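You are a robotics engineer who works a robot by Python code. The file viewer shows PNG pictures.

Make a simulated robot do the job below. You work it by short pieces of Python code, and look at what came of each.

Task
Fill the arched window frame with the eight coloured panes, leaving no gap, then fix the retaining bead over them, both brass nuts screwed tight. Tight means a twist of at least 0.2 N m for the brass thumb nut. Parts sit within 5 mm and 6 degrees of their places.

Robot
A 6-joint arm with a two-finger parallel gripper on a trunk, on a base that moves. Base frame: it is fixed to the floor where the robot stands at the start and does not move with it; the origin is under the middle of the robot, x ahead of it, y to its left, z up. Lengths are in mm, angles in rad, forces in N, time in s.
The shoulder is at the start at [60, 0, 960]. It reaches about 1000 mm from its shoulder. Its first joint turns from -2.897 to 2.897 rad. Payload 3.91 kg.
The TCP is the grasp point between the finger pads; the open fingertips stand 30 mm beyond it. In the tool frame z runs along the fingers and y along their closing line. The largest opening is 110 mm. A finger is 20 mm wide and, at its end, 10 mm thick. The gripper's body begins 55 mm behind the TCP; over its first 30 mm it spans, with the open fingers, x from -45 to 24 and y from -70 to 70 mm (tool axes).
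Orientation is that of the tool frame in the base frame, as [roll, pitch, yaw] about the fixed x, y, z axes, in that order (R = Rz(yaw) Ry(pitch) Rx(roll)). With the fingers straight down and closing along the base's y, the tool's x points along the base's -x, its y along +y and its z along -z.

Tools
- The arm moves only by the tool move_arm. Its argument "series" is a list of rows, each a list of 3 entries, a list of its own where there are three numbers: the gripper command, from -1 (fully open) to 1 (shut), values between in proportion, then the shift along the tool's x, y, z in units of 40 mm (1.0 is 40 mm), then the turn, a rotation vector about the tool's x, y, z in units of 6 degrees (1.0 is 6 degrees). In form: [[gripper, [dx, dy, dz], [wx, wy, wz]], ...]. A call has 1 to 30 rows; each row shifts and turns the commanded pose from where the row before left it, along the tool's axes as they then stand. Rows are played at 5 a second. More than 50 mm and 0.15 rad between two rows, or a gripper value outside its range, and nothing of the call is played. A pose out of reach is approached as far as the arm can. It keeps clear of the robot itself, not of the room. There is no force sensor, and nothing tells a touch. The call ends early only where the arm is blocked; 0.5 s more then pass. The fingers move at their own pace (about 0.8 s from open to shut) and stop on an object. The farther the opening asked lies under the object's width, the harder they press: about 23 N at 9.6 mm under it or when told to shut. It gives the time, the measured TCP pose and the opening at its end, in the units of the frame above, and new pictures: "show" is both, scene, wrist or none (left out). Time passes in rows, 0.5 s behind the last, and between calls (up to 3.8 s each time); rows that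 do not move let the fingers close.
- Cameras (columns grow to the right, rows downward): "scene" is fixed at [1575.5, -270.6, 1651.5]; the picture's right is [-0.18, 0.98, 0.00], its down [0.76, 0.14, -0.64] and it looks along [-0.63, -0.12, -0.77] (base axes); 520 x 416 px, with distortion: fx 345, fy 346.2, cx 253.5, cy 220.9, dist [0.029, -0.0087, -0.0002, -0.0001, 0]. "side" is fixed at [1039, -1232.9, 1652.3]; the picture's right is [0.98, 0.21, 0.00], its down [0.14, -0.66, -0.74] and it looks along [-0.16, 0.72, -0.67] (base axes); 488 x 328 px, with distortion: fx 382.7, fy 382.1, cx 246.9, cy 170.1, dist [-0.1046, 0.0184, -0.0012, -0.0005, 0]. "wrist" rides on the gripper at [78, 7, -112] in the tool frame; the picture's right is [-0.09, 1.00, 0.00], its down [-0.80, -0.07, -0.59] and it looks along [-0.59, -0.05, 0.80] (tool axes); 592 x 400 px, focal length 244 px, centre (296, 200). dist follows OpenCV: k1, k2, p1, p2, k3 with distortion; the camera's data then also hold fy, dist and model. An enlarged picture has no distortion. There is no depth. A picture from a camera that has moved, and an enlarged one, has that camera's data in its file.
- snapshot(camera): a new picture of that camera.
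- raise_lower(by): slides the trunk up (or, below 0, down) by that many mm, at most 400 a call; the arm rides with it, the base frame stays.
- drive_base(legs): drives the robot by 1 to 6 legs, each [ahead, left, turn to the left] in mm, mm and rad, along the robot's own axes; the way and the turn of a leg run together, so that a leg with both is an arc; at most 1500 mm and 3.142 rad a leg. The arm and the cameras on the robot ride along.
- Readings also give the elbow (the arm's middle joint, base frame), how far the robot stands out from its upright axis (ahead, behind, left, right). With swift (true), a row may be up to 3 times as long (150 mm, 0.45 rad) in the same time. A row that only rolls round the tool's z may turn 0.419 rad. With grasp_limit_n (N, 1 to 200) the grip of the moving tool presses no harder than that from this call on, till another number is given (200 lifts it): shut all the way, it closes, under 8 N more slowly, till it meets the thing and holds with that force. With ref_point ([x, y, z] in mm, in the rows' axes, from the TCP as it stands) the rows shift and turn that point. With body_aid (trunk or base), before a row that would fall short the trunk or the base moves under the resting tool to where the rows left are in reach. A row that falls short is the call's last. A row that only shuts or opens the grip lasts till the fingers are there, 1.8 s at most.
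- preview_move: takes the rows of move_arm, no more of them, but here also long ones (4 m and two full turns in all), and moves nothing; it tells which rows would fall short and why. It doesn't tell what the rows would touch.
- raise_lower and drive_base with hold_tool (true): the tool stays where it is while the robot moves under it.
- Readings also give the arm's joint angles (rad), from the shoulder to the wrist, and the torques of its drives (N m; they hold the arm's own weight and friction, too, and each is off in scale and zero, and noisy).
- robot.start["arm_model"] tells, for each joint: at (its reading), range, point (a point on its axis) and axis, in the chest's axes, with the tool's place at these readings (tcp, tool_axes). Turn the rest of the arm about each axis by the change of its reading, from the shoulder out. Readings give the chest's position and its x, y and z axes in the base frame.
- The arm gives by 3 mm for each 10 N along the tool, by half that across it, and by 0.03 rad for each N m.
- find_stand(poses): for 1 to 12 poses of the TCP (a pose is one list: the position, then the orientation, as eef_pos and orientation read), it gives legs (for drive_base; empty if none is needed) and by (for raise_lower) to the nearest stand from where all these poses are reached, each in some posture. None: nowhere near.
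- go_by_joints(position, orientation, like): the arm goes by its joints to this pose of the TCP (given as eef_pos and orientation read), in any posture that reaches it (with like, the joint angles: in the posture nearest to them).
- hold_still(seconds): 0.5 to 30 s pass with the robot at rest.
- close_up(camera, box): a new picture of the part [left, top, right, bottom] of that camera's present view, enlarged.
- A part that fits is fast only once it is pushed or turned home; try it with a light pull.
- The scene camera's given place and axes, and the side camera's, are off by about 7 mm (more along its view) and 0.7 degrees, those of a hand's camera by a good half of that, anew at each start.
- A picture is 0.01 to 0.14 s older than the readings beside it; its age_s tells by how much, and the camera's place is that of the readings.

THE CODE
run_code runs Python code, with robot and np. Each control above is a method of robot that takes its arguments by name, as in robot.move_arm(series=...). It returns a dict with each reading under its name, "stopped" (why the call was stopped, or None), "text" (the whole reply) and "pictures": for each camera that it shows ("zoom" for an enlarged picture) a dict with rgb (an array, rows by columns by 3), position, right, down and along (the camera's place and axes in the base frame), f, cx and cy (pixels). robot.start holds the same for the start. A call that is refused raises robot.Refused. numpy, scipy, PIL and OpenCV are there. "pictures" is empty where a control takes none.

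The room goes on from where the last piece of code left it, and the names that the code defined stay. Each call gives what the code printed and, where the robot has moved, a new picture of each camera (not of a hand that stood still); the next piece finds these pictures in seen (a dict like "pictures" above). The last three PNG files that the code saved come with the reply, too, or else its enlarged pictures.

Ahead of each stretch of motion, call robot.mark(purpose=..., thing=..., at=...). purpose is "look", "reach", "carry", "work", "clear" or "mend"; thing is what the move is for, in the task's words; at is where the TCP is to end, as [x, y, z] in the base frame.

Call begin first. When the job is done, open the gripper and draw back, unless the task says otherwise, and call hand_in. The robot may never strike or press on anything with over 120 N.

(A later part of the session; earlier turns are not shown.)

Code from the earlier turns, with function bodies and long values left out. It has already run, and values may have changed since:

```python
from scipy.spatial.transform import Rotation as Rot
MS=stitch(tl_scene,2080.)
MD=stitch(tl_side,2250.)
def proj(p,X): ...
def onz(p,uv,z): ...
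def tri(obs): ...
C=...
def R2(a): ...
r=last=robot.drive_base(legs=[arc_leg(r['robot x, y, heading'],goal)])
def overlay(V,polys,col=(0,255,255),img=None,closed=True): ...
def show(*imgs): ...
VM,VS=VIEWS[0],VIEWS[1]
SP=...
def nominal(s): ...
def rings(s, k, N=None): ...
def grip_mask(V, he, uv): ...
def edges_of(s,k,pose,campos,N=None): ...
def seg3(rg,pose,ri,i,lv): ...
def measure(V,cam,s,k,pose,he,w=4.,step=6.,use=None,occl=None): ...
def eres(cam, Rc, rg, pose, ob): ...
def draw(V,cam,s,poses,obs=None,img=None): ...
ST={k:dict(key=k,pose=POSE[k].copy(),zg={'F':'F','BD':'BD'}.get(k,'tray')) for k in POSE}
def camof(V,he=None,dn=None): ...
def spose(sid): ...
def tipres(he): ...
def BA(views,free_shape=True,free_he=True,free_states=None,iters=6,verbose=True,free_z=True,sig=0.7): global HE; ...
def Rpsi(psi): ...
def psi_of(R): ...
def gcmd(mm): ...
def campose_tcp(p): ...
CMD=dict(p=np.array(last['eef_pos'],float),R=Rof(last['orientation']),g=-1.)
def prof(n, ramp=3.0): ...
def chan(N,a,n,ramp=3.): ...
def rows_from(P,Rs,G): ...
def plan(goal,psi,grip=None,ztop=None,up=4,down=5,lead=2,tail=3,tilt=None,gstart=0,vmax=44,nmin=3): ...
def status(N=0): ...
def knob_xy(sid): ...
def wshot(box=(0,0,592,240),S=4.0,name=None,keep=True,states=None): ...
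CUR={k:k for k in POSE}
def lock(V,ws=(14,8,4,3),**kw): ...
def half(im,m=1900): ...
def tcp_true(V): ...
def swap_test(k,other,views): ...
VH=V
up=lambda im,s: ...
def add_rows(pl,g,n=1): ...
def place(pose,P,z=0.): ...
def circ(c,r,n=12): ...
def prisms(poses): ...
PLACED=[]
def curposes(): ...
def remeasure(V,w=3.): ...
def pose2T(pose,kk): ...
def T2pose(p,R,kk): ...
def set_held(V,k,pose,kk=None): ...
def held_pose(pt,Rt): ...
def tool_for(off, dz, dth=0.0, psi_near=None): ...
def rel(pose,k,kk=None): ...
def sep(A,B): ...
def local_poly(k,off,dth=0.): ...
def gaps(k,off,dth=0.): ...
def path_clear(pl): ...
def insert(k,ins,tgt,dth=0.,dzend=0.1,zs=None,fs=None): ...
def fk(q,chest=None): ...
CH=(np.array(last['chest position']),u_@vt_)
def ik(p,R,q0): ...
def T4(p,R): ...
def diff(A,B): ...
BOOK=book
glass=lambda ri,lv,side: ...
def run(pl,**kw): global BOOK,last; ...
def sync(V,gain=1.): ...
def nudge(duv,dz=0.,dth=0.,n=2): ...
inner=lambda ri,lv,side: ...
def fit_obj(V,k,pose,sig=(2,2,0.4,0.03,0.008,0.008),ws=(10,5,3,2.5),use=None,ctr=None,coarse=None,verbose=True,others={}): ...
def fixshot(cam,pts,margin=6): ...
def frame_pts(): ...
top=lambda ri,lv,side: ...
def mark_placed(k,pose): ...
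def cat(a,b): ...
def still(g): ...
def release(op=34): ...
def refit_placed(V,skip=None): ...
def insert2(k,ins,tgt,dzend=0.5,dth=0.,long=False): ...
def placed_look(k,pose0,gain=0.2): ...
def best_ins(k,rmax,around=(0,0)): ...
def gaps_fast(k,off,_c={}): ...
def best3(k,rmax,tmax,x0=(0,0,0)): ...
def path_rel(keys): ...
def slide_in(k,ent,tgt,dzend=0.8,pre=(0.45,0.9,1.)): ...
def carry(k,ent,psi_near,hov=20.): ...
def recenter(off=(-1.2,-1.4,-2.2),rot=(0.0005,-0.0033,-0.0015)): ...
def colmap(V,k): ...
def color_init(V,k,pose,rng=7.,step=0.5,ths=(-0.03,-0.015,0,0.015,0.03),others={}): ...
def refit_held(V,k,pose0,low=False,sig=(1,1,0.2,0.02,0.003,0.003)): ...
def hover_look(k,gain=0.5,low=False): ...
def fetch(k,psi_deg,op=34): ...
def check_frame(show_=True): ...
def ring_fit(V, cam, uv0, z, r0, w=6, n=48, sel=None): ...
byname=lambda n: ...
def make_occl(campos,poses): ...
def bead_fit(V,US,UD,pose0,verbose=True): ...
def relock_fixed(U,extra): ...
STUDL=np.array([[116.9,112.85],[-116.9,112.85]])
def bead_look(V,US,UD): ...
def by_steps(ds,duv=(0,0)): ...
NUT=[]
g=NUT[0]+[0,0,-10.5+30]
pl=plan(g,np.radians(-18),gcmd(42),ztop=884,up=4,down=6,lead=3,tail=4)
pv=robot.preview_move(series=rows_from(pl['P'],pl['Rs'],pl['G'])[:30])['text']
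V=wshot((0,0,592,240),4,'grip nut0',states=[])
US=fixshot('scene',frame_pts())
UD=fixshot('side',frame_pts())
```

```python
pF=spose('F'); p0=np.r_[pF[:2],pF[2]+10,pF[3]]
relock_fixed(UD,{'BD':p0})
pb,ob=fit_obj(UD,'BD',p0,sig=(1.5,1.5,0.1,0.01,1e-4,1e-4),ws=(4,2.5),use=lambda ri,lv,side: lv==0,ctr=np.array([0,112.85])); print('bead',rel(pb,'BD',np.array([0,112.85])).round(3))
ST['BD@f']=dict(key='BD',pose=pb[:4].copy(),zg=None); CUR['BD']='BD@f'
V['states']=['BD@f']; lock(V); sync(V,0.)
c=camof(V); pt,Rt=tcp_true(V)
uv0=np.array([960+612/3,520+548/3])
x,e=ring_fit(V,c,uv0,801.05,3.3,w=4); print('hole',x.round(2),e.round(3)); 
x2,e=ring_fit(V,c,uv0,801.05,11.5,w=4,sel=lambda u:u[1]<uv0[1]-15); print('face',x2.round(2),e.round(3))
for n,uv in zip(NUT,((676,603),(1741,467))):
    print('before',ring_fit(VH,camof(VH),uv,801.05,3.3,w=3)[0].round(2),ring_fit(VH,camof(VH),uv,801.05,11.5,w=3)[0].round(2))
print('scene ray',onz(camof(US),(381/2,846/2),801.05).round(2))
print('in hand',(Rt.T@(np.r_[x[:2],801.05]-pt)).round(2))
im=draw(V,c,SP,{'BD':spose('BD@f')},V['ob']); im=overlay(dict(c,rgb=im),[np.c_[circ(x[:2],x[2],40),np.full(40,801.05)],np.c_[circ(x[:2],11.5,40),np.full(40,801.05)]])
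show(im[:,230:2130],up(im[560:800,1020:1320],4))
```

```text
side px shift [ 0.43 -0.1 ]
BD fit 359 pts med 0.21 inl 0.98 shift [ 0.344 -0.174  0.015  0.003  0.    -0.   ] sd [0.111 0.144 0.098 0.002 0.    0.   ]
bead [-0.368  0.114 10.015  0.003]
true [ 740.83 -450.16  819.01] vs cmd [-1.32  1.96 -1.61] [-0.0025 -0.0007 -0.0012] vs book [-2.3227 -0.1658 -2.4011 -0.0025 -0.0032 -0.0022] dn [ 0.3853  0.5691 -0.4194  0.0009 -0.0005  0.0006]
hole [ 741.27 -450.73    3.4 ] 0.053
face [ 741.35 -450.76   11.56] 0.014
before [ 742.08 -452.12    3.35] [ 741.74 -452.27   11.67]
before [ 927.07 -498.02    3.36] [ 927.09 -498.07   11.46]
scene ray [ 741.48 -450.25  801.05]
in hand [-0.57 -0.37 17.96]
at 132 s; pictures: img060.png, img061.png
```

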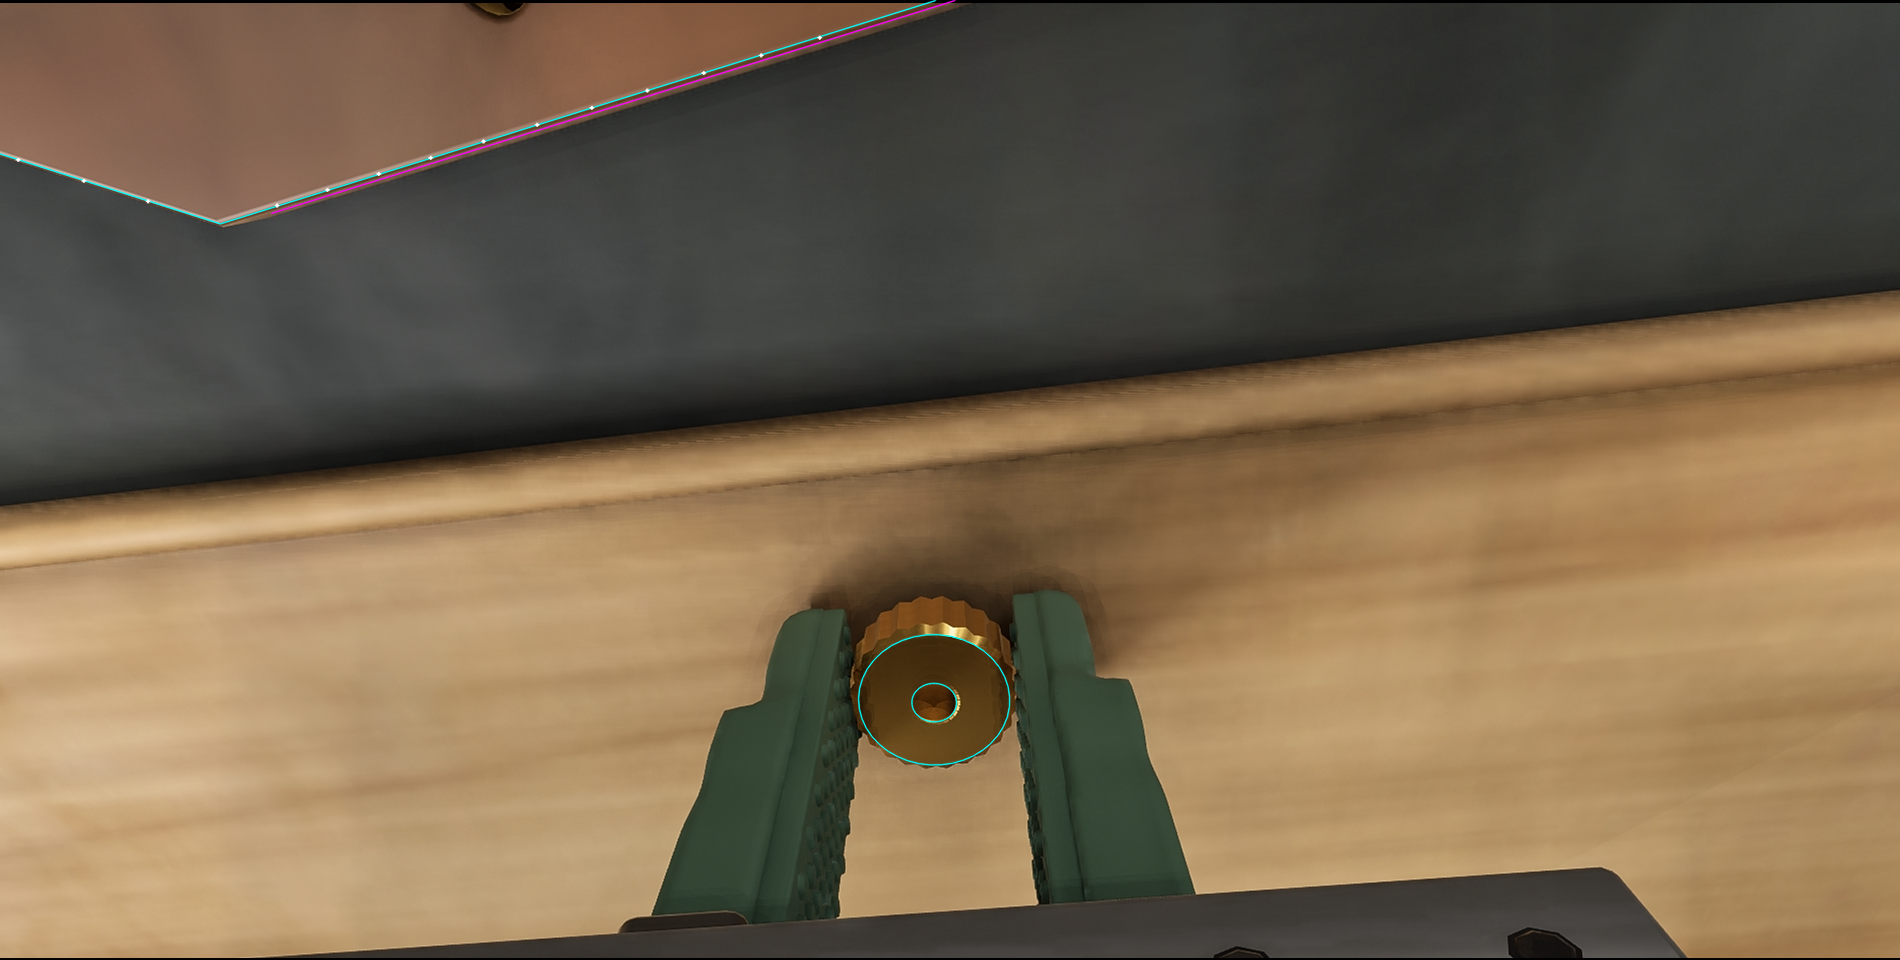

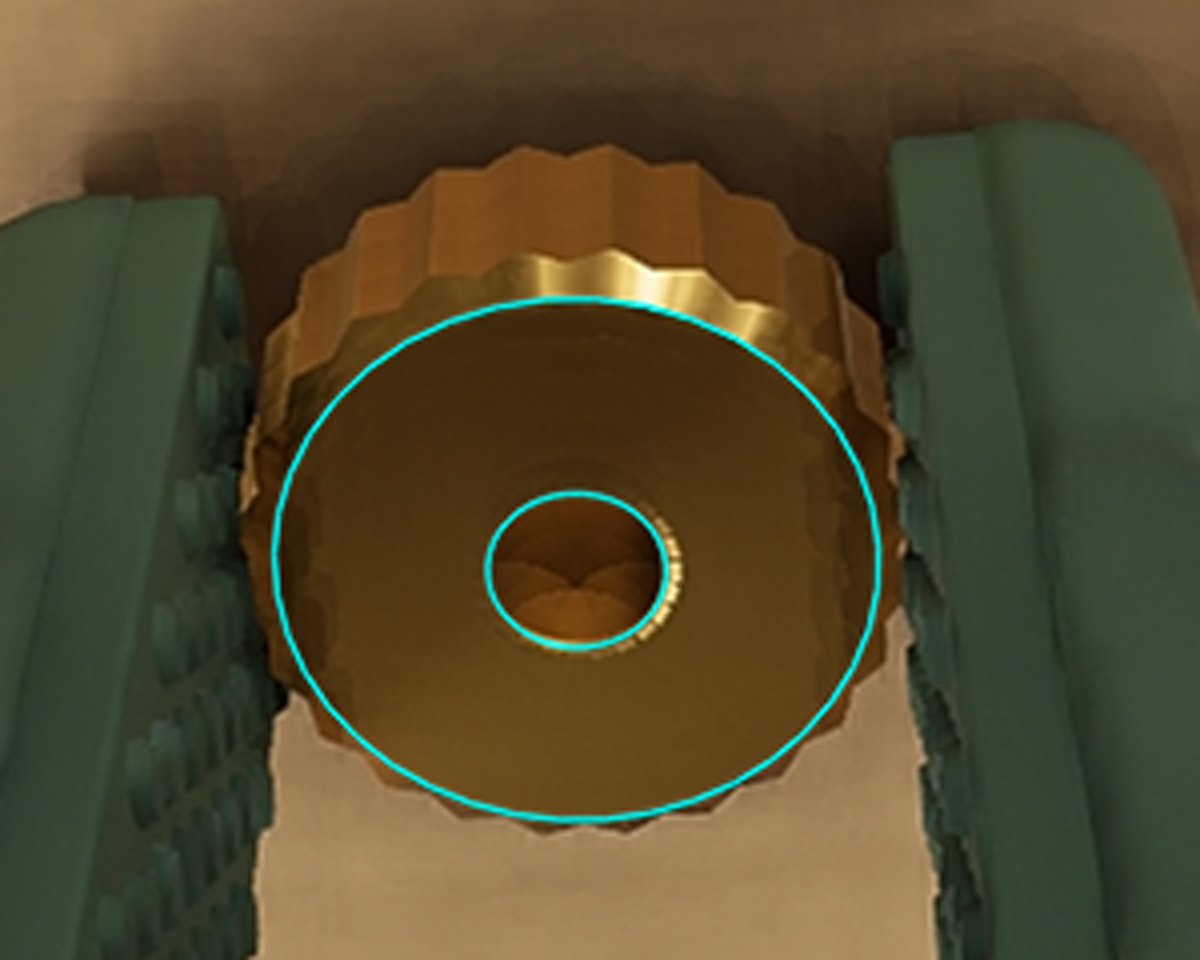

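```python
NH=np.array([-0.62,-0.35,18.0]); NHT=17.4
CH=(np.array(last['chest position']),CH[1])
def stud(i): return place(spose('F'),STUDL[i],23.1)[0]
def q_at(p,psi): return ik(np.array(p),Rpsi(psi),[0.3,0.9,0,1.2,0,1.0,float(np.clip(-2.15-psi,-2.9,2.9))])
for i in (0,1): print(i,stud(i).round(2),q_at(stud(i)+[0,0,36],0.).round(3))
def nut_goal(i,h,psi): return stud(i)+[0,0,h]-Rpsi(psi)@(NH+[0,0,NHT])
PSI0=q_at(stud(1)+[0,0,36],0.)[6]+2.88; print(np.degrees(PSI0))
recenter((-1.9,-0.8,-2.9),rot=(-0.001,-0.003,-0.0015))
g=nut_goal(1,4.5,PSI0)
pl=plan(g,PSI0,ztop=872,up=5,down=4,lead=3,tail=2)
pv=robot.preview_move(series=rows_from(pl['P'],pl['Rs'],pl['G'])[:30])['text']; print(pv); assert 'every row' in pv
print([(int(np.linalg.norm(p_[:2]-stud(1)[:2])),int(p_[2]-35.4)) for p_ in pl['P']])
robot.mark(purpose='carry',thing='brass nut',at=nut_goal(1,-1,PSI0).tolist()); run(pl)
def nut_look(i,name,gain=0.,ztop=None):
    V=wshot((0,0,592,240),4,name,states=[CUR[j] for j in PLACED]+['BD@f']); lock(V); sync(V,gain); c=camof(V); pt,Rt=tcp_true(V)
    X=pt+Rt@NH; uv0=proj(c,X)[0]; x,e=ring_fit(V,c,uv0,X[2],11.5,w=8,sel=lambda u:u[1]<uv0[1]+10); h,e2=ring_fit(V,c,proj(c,np.r_[x[:2],X[2]])[0],X[2],3.35,w=3)
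    print('face',x.round(2),'hole',h.round(2),'in hand',(Rt.T@(np.r_[(x[:2]+h[:2])/2,X[2]]-pt)).round(2),'off stud',((x[:2]+h[:2])/2-stud(i)[:2]).round(2),'bottom over tip',round(X[2]-NHT-stud(i)[2],2),'tool z axis',Rt[:,2].round(4))
    im=draw(V,c,SP,{k:p_ for k,p_ in curposes().items() if k!='F'},V['ob']); V['dbg']=overlay(dict(c,rgb=im),[np.c_[circ(h[:2],h[2],40),np.full(40,X[2])],np.c_[circ(x[:2],x[2],40),np.full(40,X[2])],np.c_[circ(stud(i)[:2],3,20),np.full(20,stud(i)[2]-13.1)]])
    return V
def stud_zoom(i,S=4):
    out=[]
    for cam in ('scene','side'):
        U=fixshot(cam,stud(i)+np.array([[0,0,-10],[0,0,20.]])); uv=proj(camof(U),stud(i)+[0,0,5])[0].astype(int)
        out.append(up(U['rgb'][uv[1]-90:uv[1]+90,uv[0]-100:uv[0]+100],S)); ZU[cam]=U
    return np.hstack(out)
ZU={}
V=nut_look(1,'hover nut0'); show(V['dbg'][:,230:2130],stud_zoom(1))
```

```text
0 [ 415.56 -416.86  818.71] [ 0.504  1.143  0.     0.664 -0.002  1.338 -2.358]
1 [ 646.07 -455.91  818.71] [ 0.177  0.87   0.     1.226 -0.001  1.049 -2.032]
48.576330693668794
every row is in reach
[(95, 786), (95, 800), (95, 818), (94, 833), (89, 836), (79, 836), (68, 836), (57, 836), (47, 836), (36, 836), (25, 836), (15, 836), (5, 836), (0, 835), (0, 829), (0, 824), (0, 823)]
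t 135.3 rows 17 tcp [644.6, -457.1, 858.3] err [-0.8  -0.95 -0.31] rot [-0.0004  0.0011 -0.0052] gap 25.1 q [0.18, 0.862, 0.0, 1.227, 0.0, 1.056, -2.88] tq [-0.66, -22.57, 0.72, -7.82, -0.9, -0.08, 0.02] chest [980.1, 93.6, 966.4]
true [ 644.22 -455.01  857.72] vs cmd [-1.18  1.13 -0.89] [-0.0012  0.0007 -0.0029] vs book [-3.2081  0.5175 -4.0695 -0.0022 -0.0023 -0.0044] dn [ 0.7044  0.2078  0.5246 -0.0011  0.001   0.0008]
face [ 644.9  -454.87   11.46] hole [ 644.9  -454.92    3.34] in hand [-0.57 -0.43 18.  ] off stud [-1.17  1.02] bottom over tip 3.61 tool z axis [-0.0007 -0.0012 -1.    ]
at 135 s; pictures: scene, wrist, side, img062.png, img063.png
```

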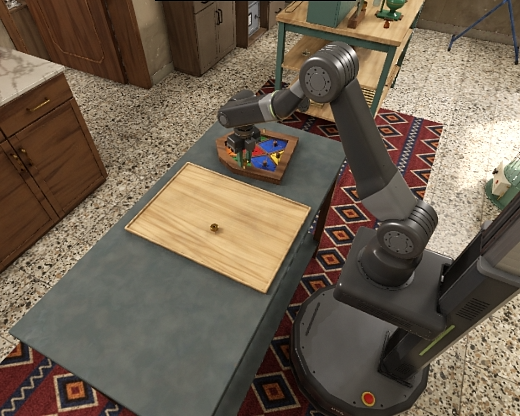

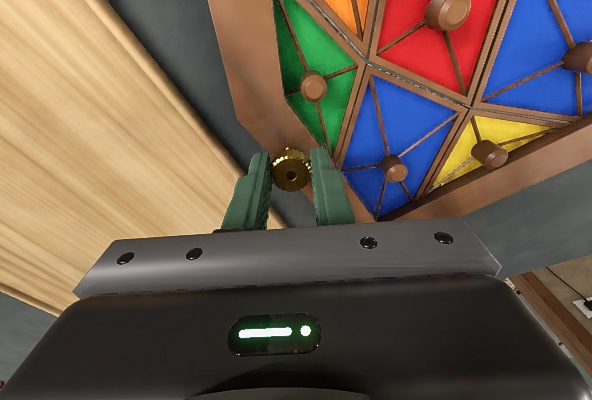

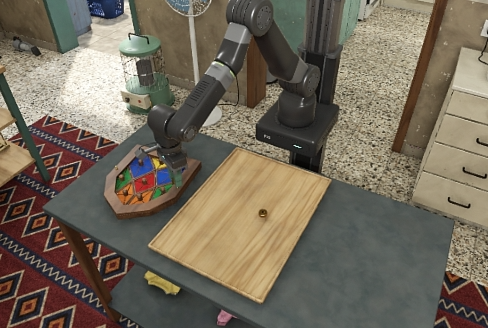

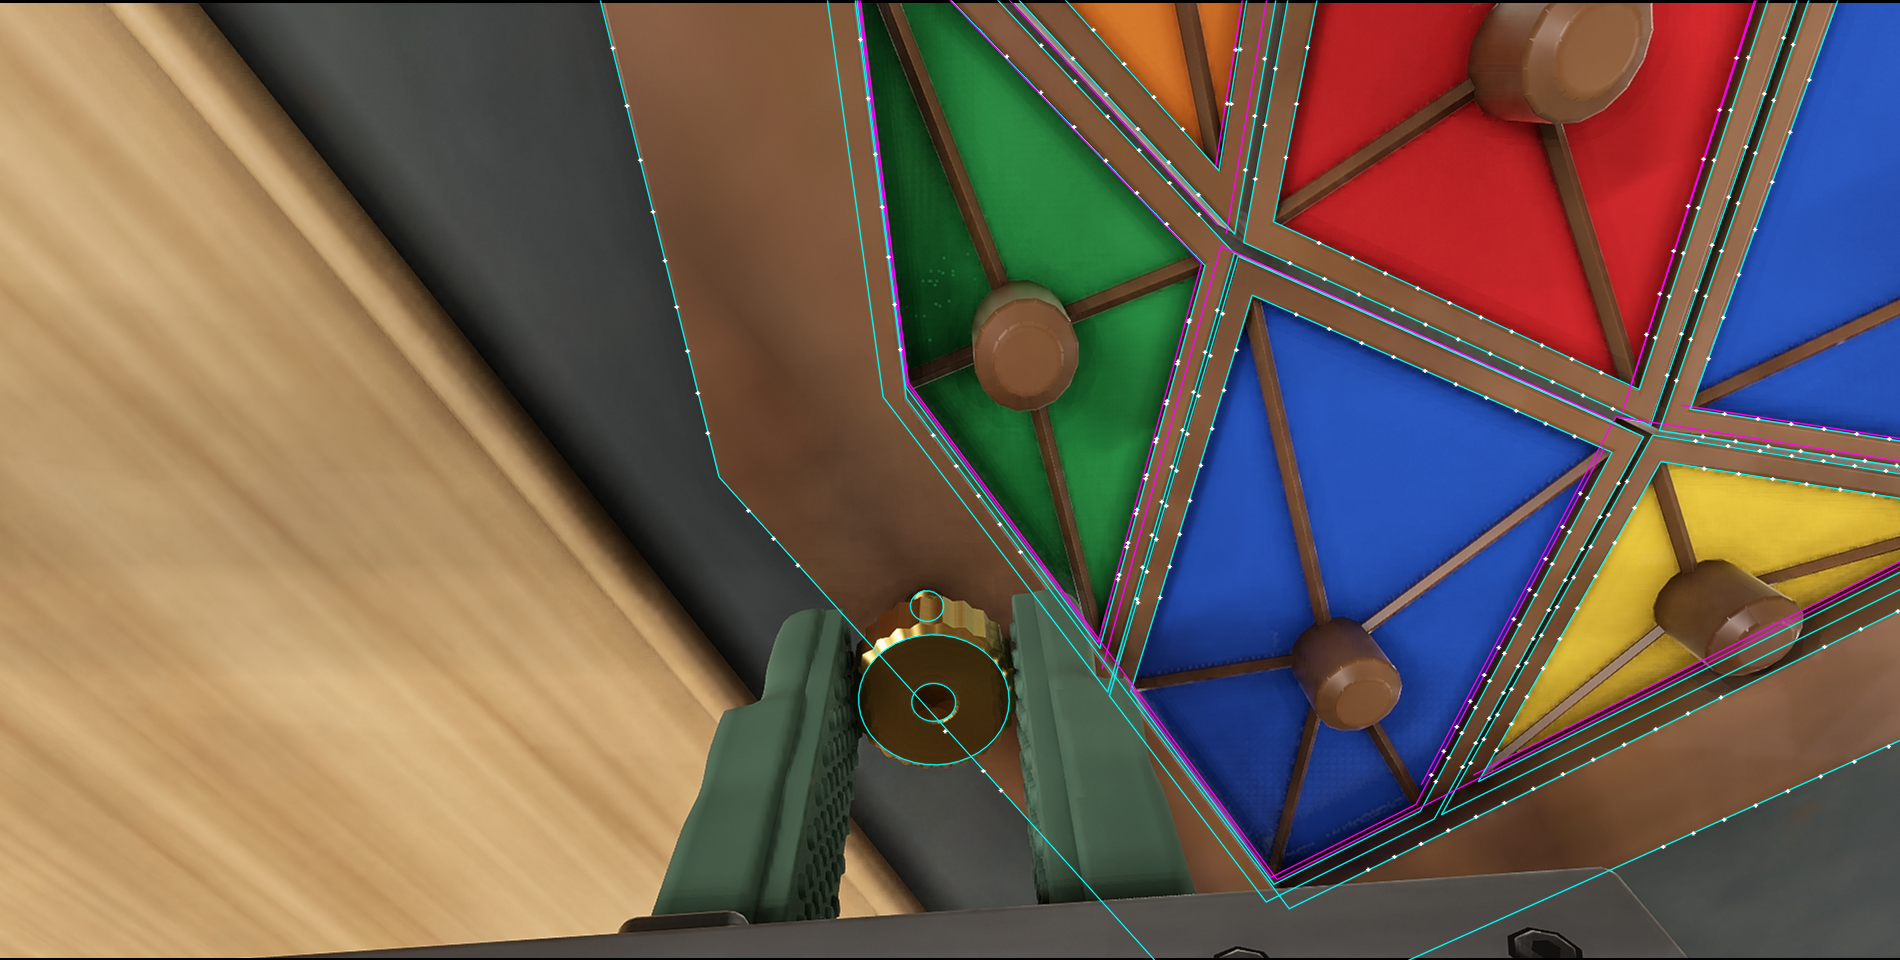

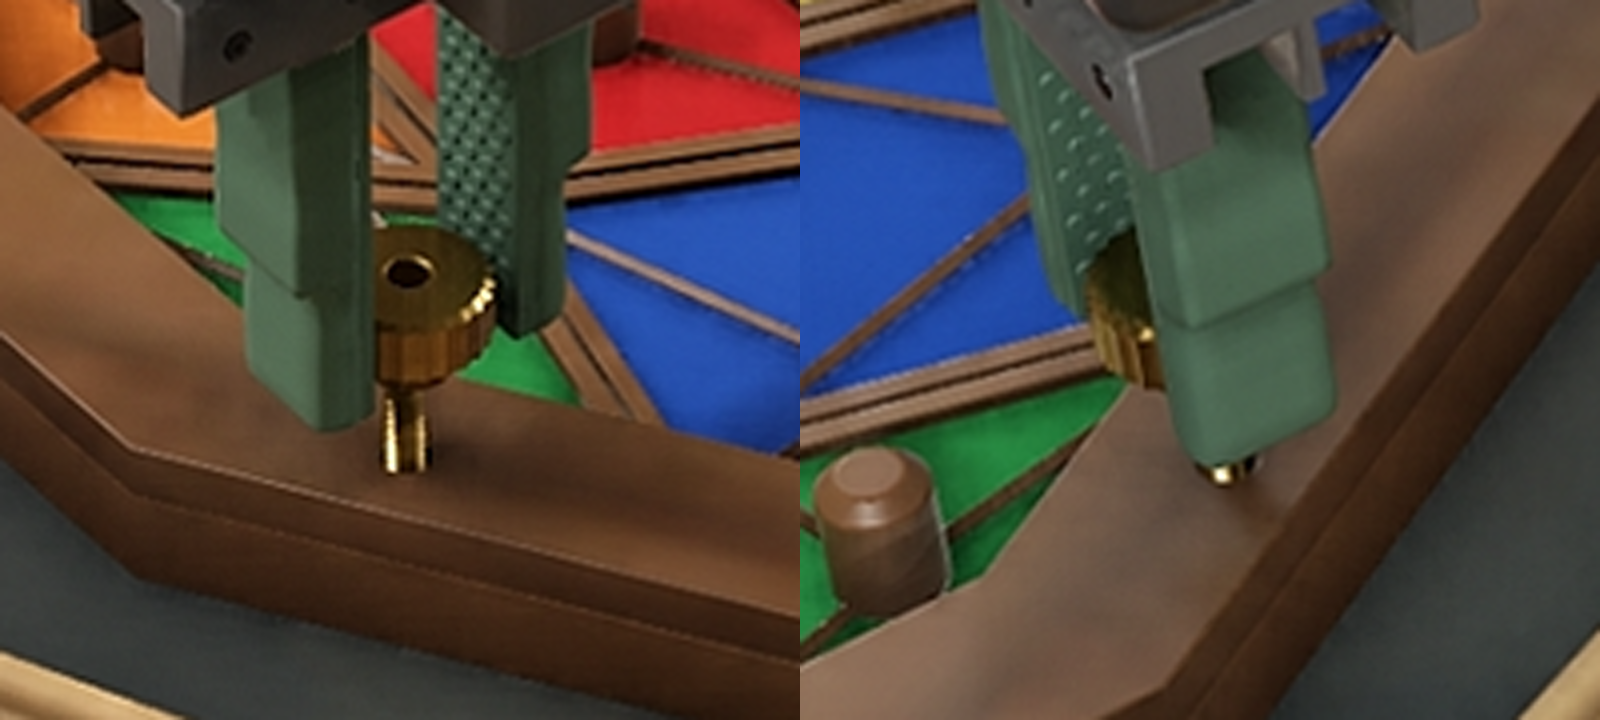

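```python
sync(V,0.7)
def goto_steps(g,fl,zs):
    p0=CMD['p']; n=len(zs); return dict(P=np.array([np.r_[p0[:2]+f*(g[:2]-p0[:2]),z] for f,z in zip(fl,zs)]),Rs=[CMD['R']]*n,A=np.full(n,CMD['psi']),G=np.full(n,CMD['g']))
g=nut_goal(1,0,CMD['psi']); z0=CMD['p'][2]
run(goto_steps(g,[0.7,1,1,1,1,1],[z0-0.8,z0-2,g[2]+0.5,g[2]-1,g[2]-2.3,g[2]-3.0]))
V=nut_look(1,'set nut0'); show(stud_zoom(1))
```

```text
true [ 644.22 -455.01  857.72] vs cmd [-1.18  1.13 -0.89] [-0.0012  0.0007 -0.0029] vs book [-3.2081  0.5175 -4.0695 -0.0022 -0.0023 -0.0044] dn [ 0.7044  0.2078  0.5246 -0.0011  0.001   0.0008]
t 136.9 rows 6 tcp [646.0, -458.4, 849.7] err [ 0.6  -2.25 -1.41] rot [ 0.0018  0.0021 -0.0032] gap 25.1 q [0.176, 0.873, 0.0, 1.23, -0.002, 1.042, -2.873] tq [-1.63, -22.94, 0.78, -7.94, -0.55, -0.06, 0.01] chest [980.4, 93.8, 965.0]
true [ 645.86 -456.18  850.27] vs cmd [ 0.46 -0.03 -0.84] [ 0.0005  0.0013 -0.0015] vs book [-2.3757  0.1287 -4.6428 -0.0014 -0.0012 -0.005 ] dn [ 0.9411  0.785  -0.6126 -0.001   0.0008 -0.0006]
face [ 646.54 -456.01   11.47] hole [ 646.52 -456.06    3.33] in hand [-0.58 -0.42 18.  ] off stud [ 0.46 -0.12] bottom over tip -3.84 tool z axis [-0.0018 -0.0004 -1.    ]
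at 137 s; pictures: scene, wrist, side, img064.png
```

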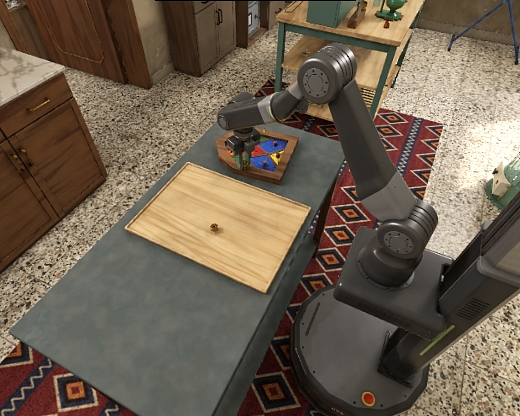

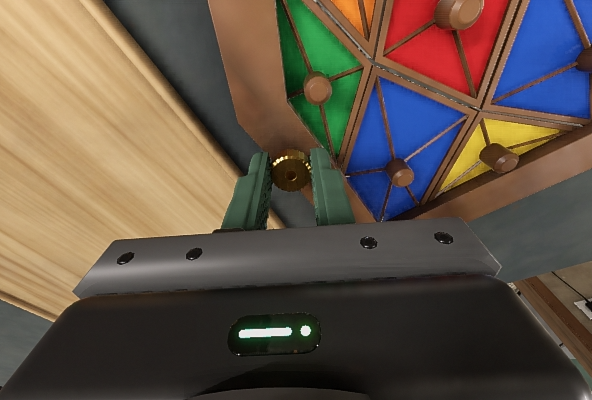

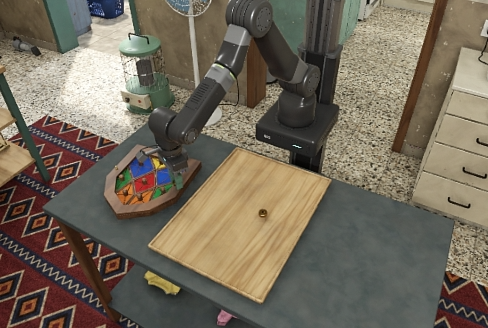

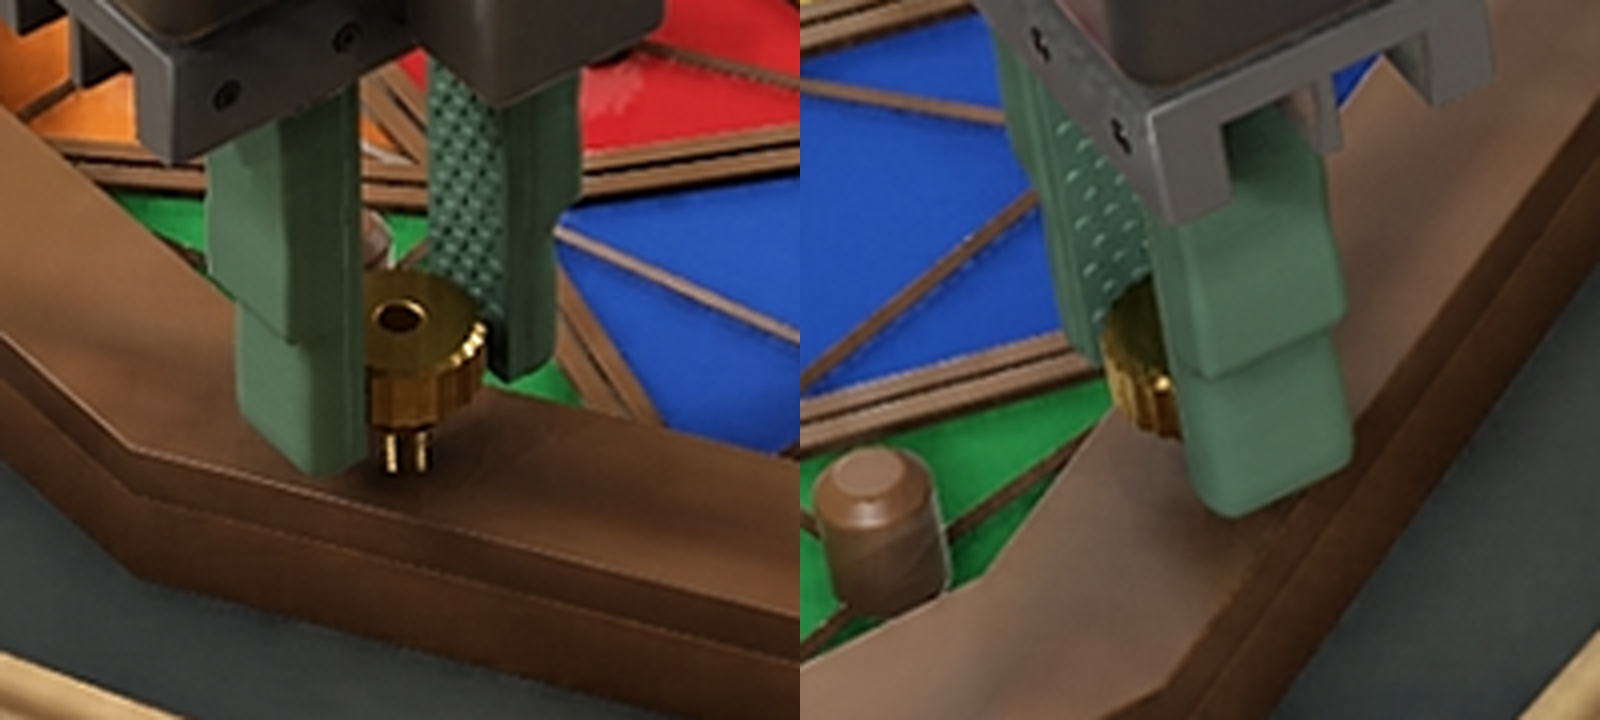

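```python
run(by_steps([-0.8,-1.0,-0.7],(0.15,0)))
V=nut_look(1,'set nut0 b'); show(stud_zoom(1))
```

```text
t 137.6 rows 3 tcp [645.7, -457.8, 847.7] err [ 0.45 -1.68 -0.91] rot [ 0.0026  0.0015 -0.0032] gap 25.1 q [0.176, 0.878, 0.0, 1.229, -0.002, 1.04, -2.875] tq [-0.79, -22.33, 0.86, -8.45, -0.59, -0.15, -0.04] chest [980.5, 93.9, 965.0]
true [ 645.43 -456.43  848.02] vs cmd [ 0.18 -0.31 -0.6 ] [ 0.0012  0.0006 -0.0013] vs book [-2.6509 -0.152  -4.3959 -0.0007 -0.002  -0.0048] dn [-0.1673  0.242  -0.3504 -0.0022  0.0024  0.001 ]
face [ 646.11 -456.24   11.48] hole [ 646.16 -456.26    3.36] in hand [-0.61 -0.42 18.  ] off stud [ 0.06 -0.34] bottom over tip -6.1 tool z axis [-0.001   0.0003 -1.    ]
at 138 s; pictures: scene, wrist, side, img065.png
```

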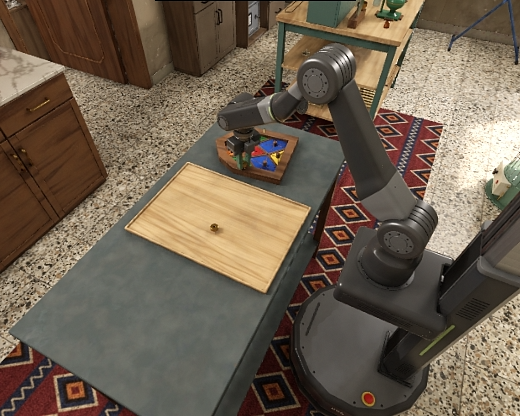

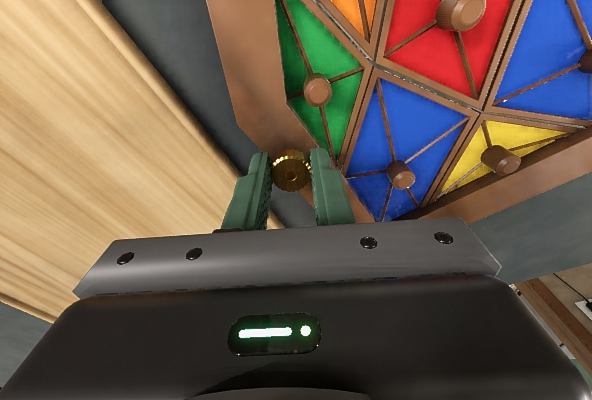

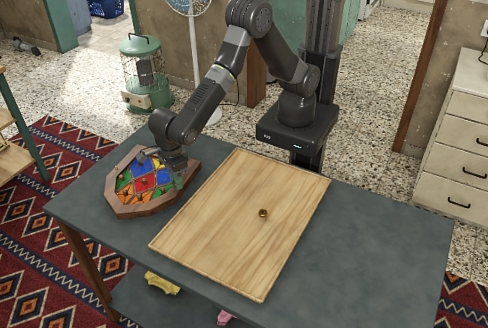

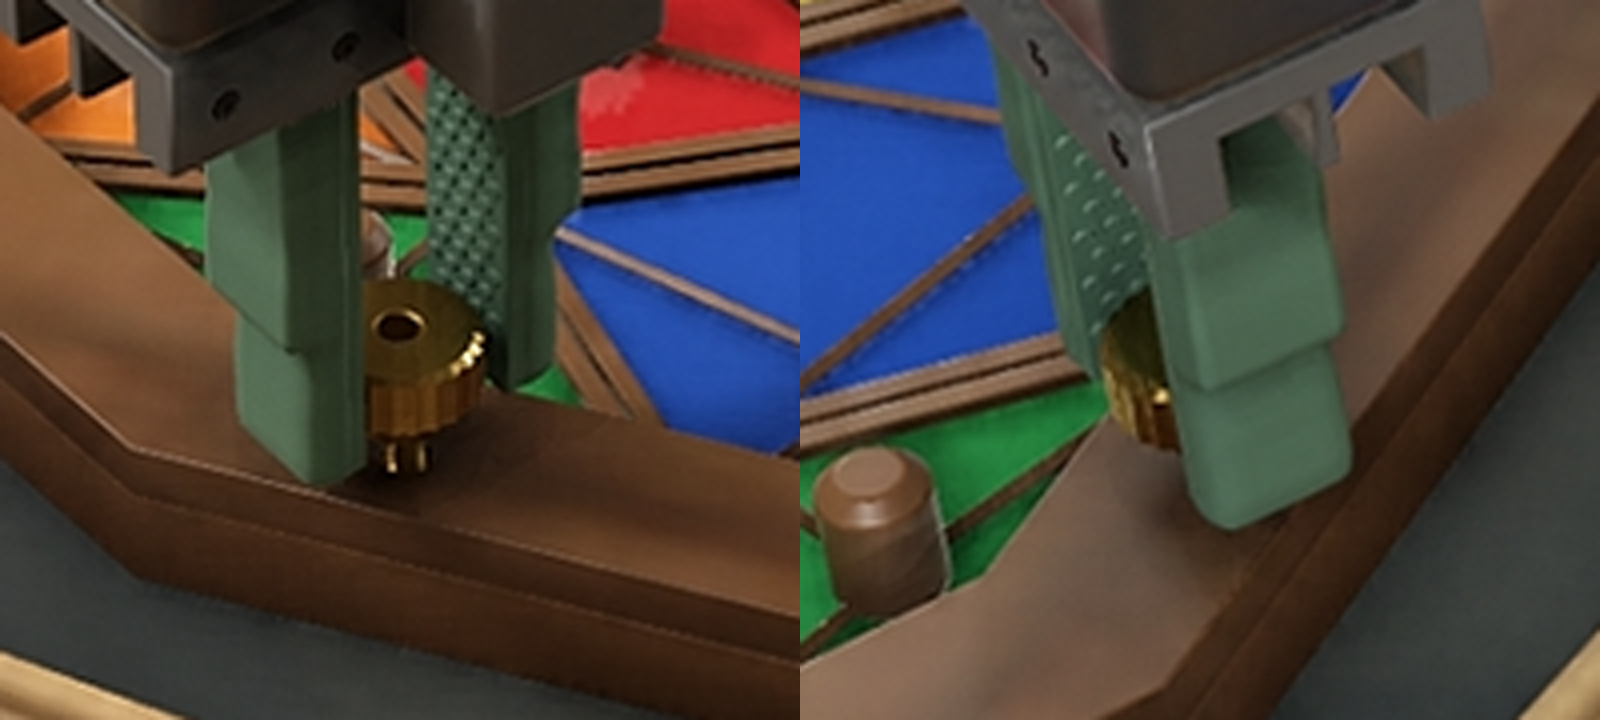

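```python
run(by_steps([-1.0,-1.2,-0.8]))
V=nut_look(1,'set nut0 c'); show(stud_zoom(1))
```

```text
t 138.6 rows 3 tcp [645.3, -457.5, 844.7] err [ 0.05 -1.38 -0.91] rot [0.0041 0.0002 0.0038] gap 25.1 q [0.178, 0.883, 0.0, 1.232, 0.0, 1.031, -2.883] tq [0.46, -22.38, 0.92, -7.34, -0.8, -0.13, -0.06] chest [980.7, 93.6, 965.1]
true [ 645.27 -455.88  844.48] vs cmd [ 0.01  0.24 -1.13] [0.0018 0.0001 0.006 ] vs book [-2.8108  0.3967 -4.9296 -0.0001 -0.0024  0.0024] dn [ 0.6174  0.8145 -0.242  -0.002   0.0021 -0.0013]
face [ 646.01 -455.65   11.49] hole [ 646.   -455.72    3.34] in hand [-0.63 -0.45 18.  ] off stud [-0.07  0.23] bottom over tip -9.63 tool z axis [-0.0006  0.0009 -1.    ]
at 139 s; pictures: scene, wrist, side, img066.png
```

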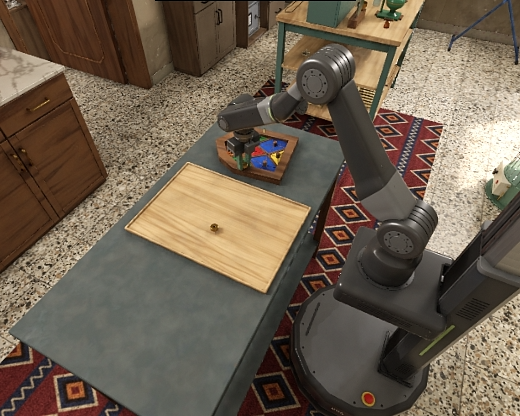

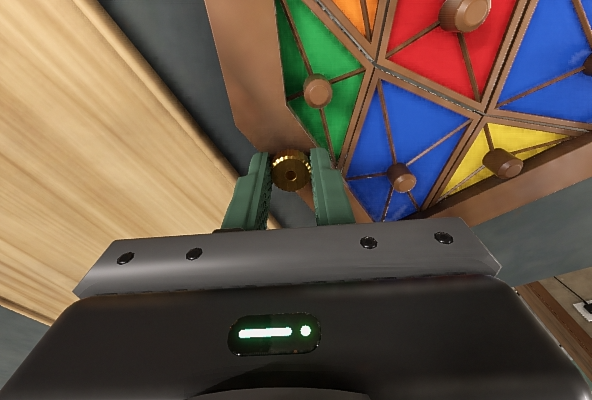

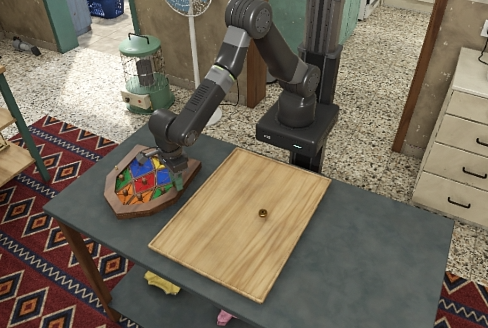

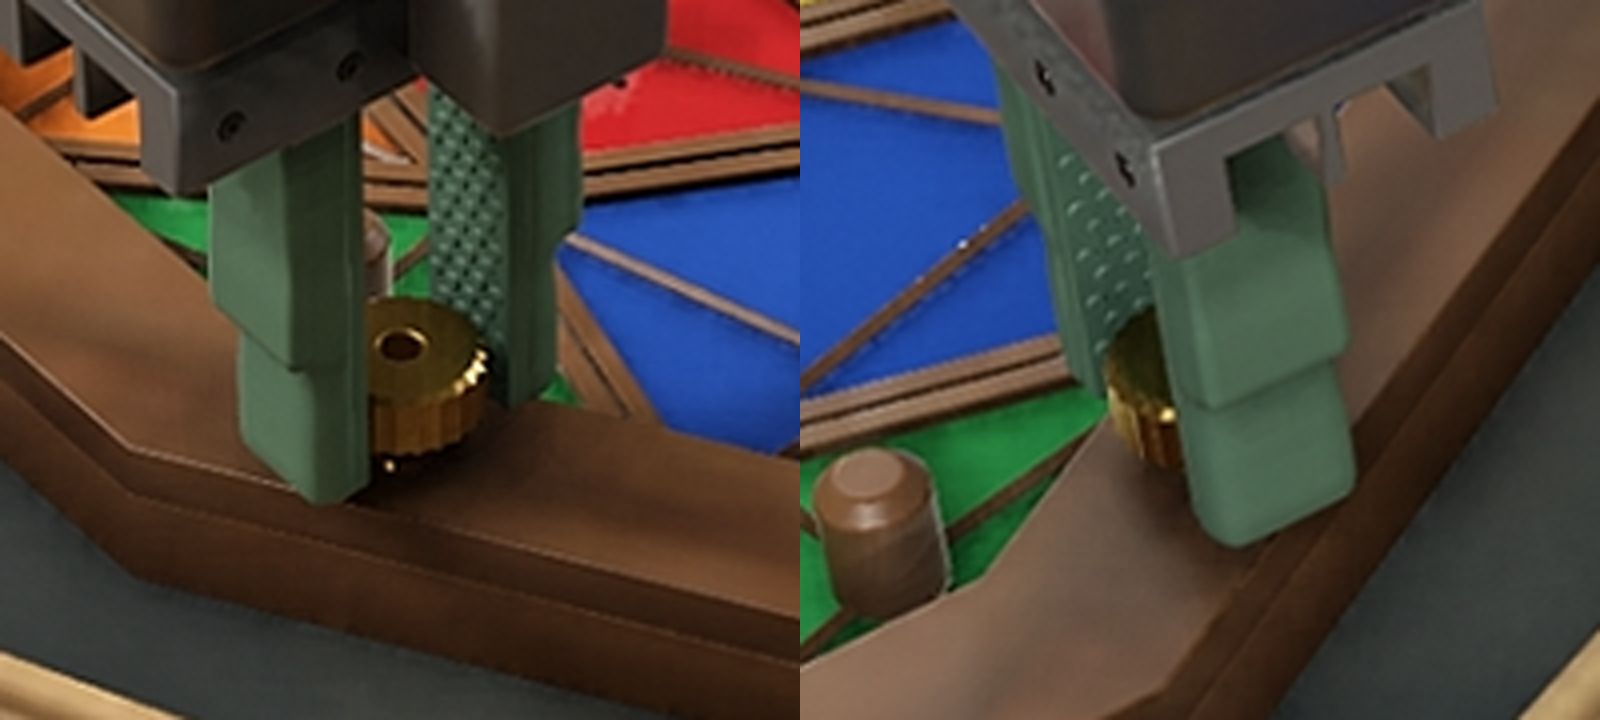

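```python
run(by_steps([-0.9,-1.0,-0.6]))
V=nut_look(1,'set nut0 d'); show(stud_zoom(1))
```

```text
t 139.2 rows 3 tcp [645.3, -457.5, 844.6] err [ 0.05 -1.38  1.49] rot [0.0041 0.0002 0.0038] gap 25.1 q [0.178, 0.885, 0.0, 1.23, 0.0, 1.033, -2.883] tq [-0.51, -19.31, 0.93, -7.16, -0.7, -0.5, -0.01] chest [980.9, 94.1, 965.1]
true [ 645.25 -455.9   844.49] vs cmd [0.   0.22 1.38] [ 0.0019 -0.0001  0.0074] vs book [-2.8147  0.366  -2.4198  0.0001 -0.0027  0.0039] dn [ 0.6528  0.6901 -0.2554 -0.0019  0.002  -0.0001]
face [ 646.   -455.64   11.5 ] hole [ 646.   -455.74    3.35] in hand [-0.64 -0.44 18.  ] off stud [-0.07  0.22] bottom over tip -9.62 tool z axis [-0.0003  0.0011 -1.    ]
at 139 s; pictures: scene, wrist, side, img067.png
```

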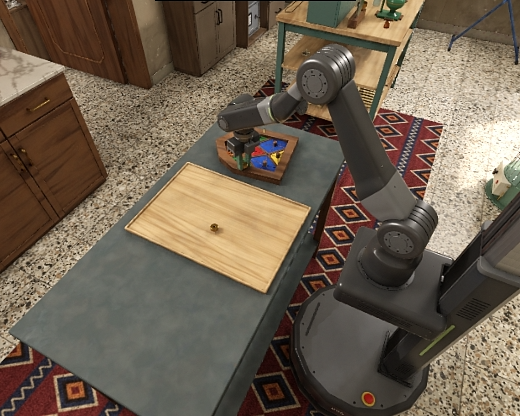

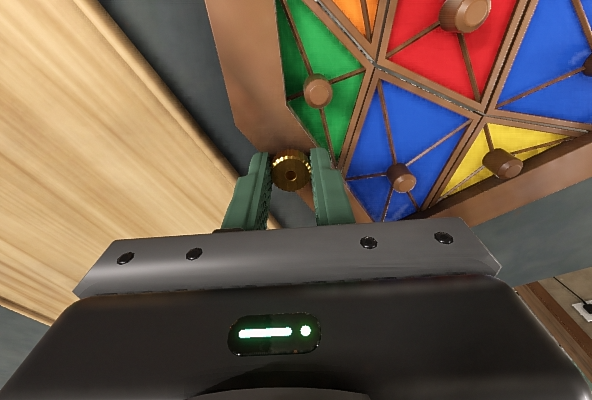

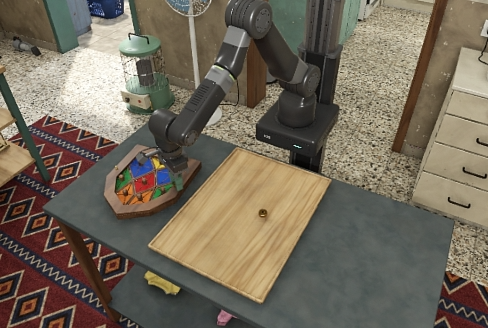

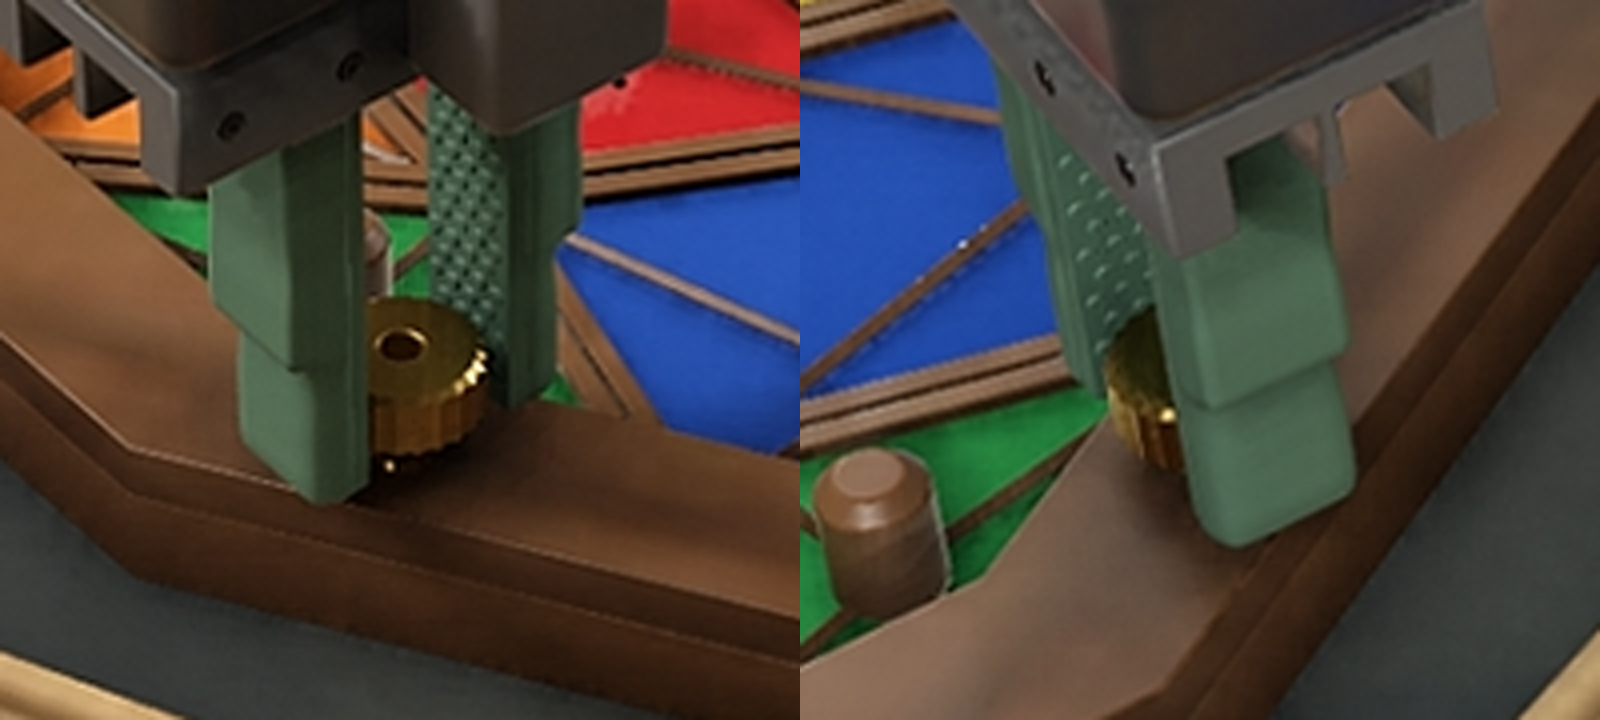

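```python
def roll(angles,grips=None,dz=0.,ref=(0,0),shift=(0,0),**kw):
    # pure rolls about the tool's z (positive = clockwise from above), round the point ref; dz = down
    global last,BOOK
    n=len(angles); grips=[CMD['g']]*n if grips is None else grips; tot=sum(abs(a) for a in angles) or 1; rows=[]; T=T4(CMD['p'],CMD['R']); T0=T.copy(); r=np.r_[ref,0.]
    for a,g in zip(angles,grips):
        f=abs(a)/tot; Rz=Rot.from_rotvec([0,0,a]).as_matrix(); d=r-Rz@r+T[:3,:3].T@(np.r_[shift,-dz]*f)
        rows.append([float(g),(d/40).tolist(),[0.,0.,float(a/np.radians(6))]]); T=T@T4(d,Rz)
    last=robot.move_arm(series=rows,**kw)
    BOOK=BOOK@np.linalg.inv(T0)@T; CMD.update(p=T[:3,3].copy(),R=T[:3,:3].copy(),g=float(grips[-1]),psi=CMD['psi']-sum(angles))
    if last['stopped'] or 'short' in last['text'] or 'block' in last['text']: print('!!',last['text'])
    status(n)
def sweep(total,vmax=0.415,ease=(0.45,)):
    n=2*len(ease)
    while vmax*(n-2*len(ease)+2*sum(ease))<abs(total): n+=1
    w=np.r_[ease,np.ones(n-2*len(ease)),ease[::-1]]; return list(w/w.sum()*total)
robot.mark(purpose='work',thing='brass nut',at=(CMD['p']).tolist())
try:
    roll(sweep(2.88),ref=(-0.62,-0.42),dz=-0.3)
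except robot.Refused as ex: print('refused',ex)
V=nut_look(1,'turn a'); show(stud_zoom(1),up(V['dbg'][520:860,960:1380],2))
```

```text
t 141.4 rows 9 tcp [647.3, -454.5, 844.2] err [0.67 1.07 0.79] rot [0.0002 0.0005 0.0026] gap 25.1 q [0.176, 0.88, 0.0, 1.241, -0.002, 1.023, 0.002] tq [-1.36, -20.95, 0.87, -6.21, -0.13, 0.14, -0.05] chest [980.5, 93.9, 965.1]
true [ 646.59 -455.7   844.22] vs cmd [-0.04 -0.13  0.81] [0.0004 0.0034 0.0084] vs book [-2.8587  0.0089 -2.9873 -0.0015  0.0008  0.0049] dn [-0.0418  0.0437  0.2257  0.002   0.0007  0.0045]
face [ 645.83 -456.07   11.46] hole [ 645.72 -456.11    3.44] in hand [-0.67 -0.5  18.  ] off stud [-0.29 -0.18] bottom over tip -9.89 tool z axis [-0.0038 -0.0005 -1.    ]
at 141 s; pictures: scene, wrist, side, img068.png, img069.png
```

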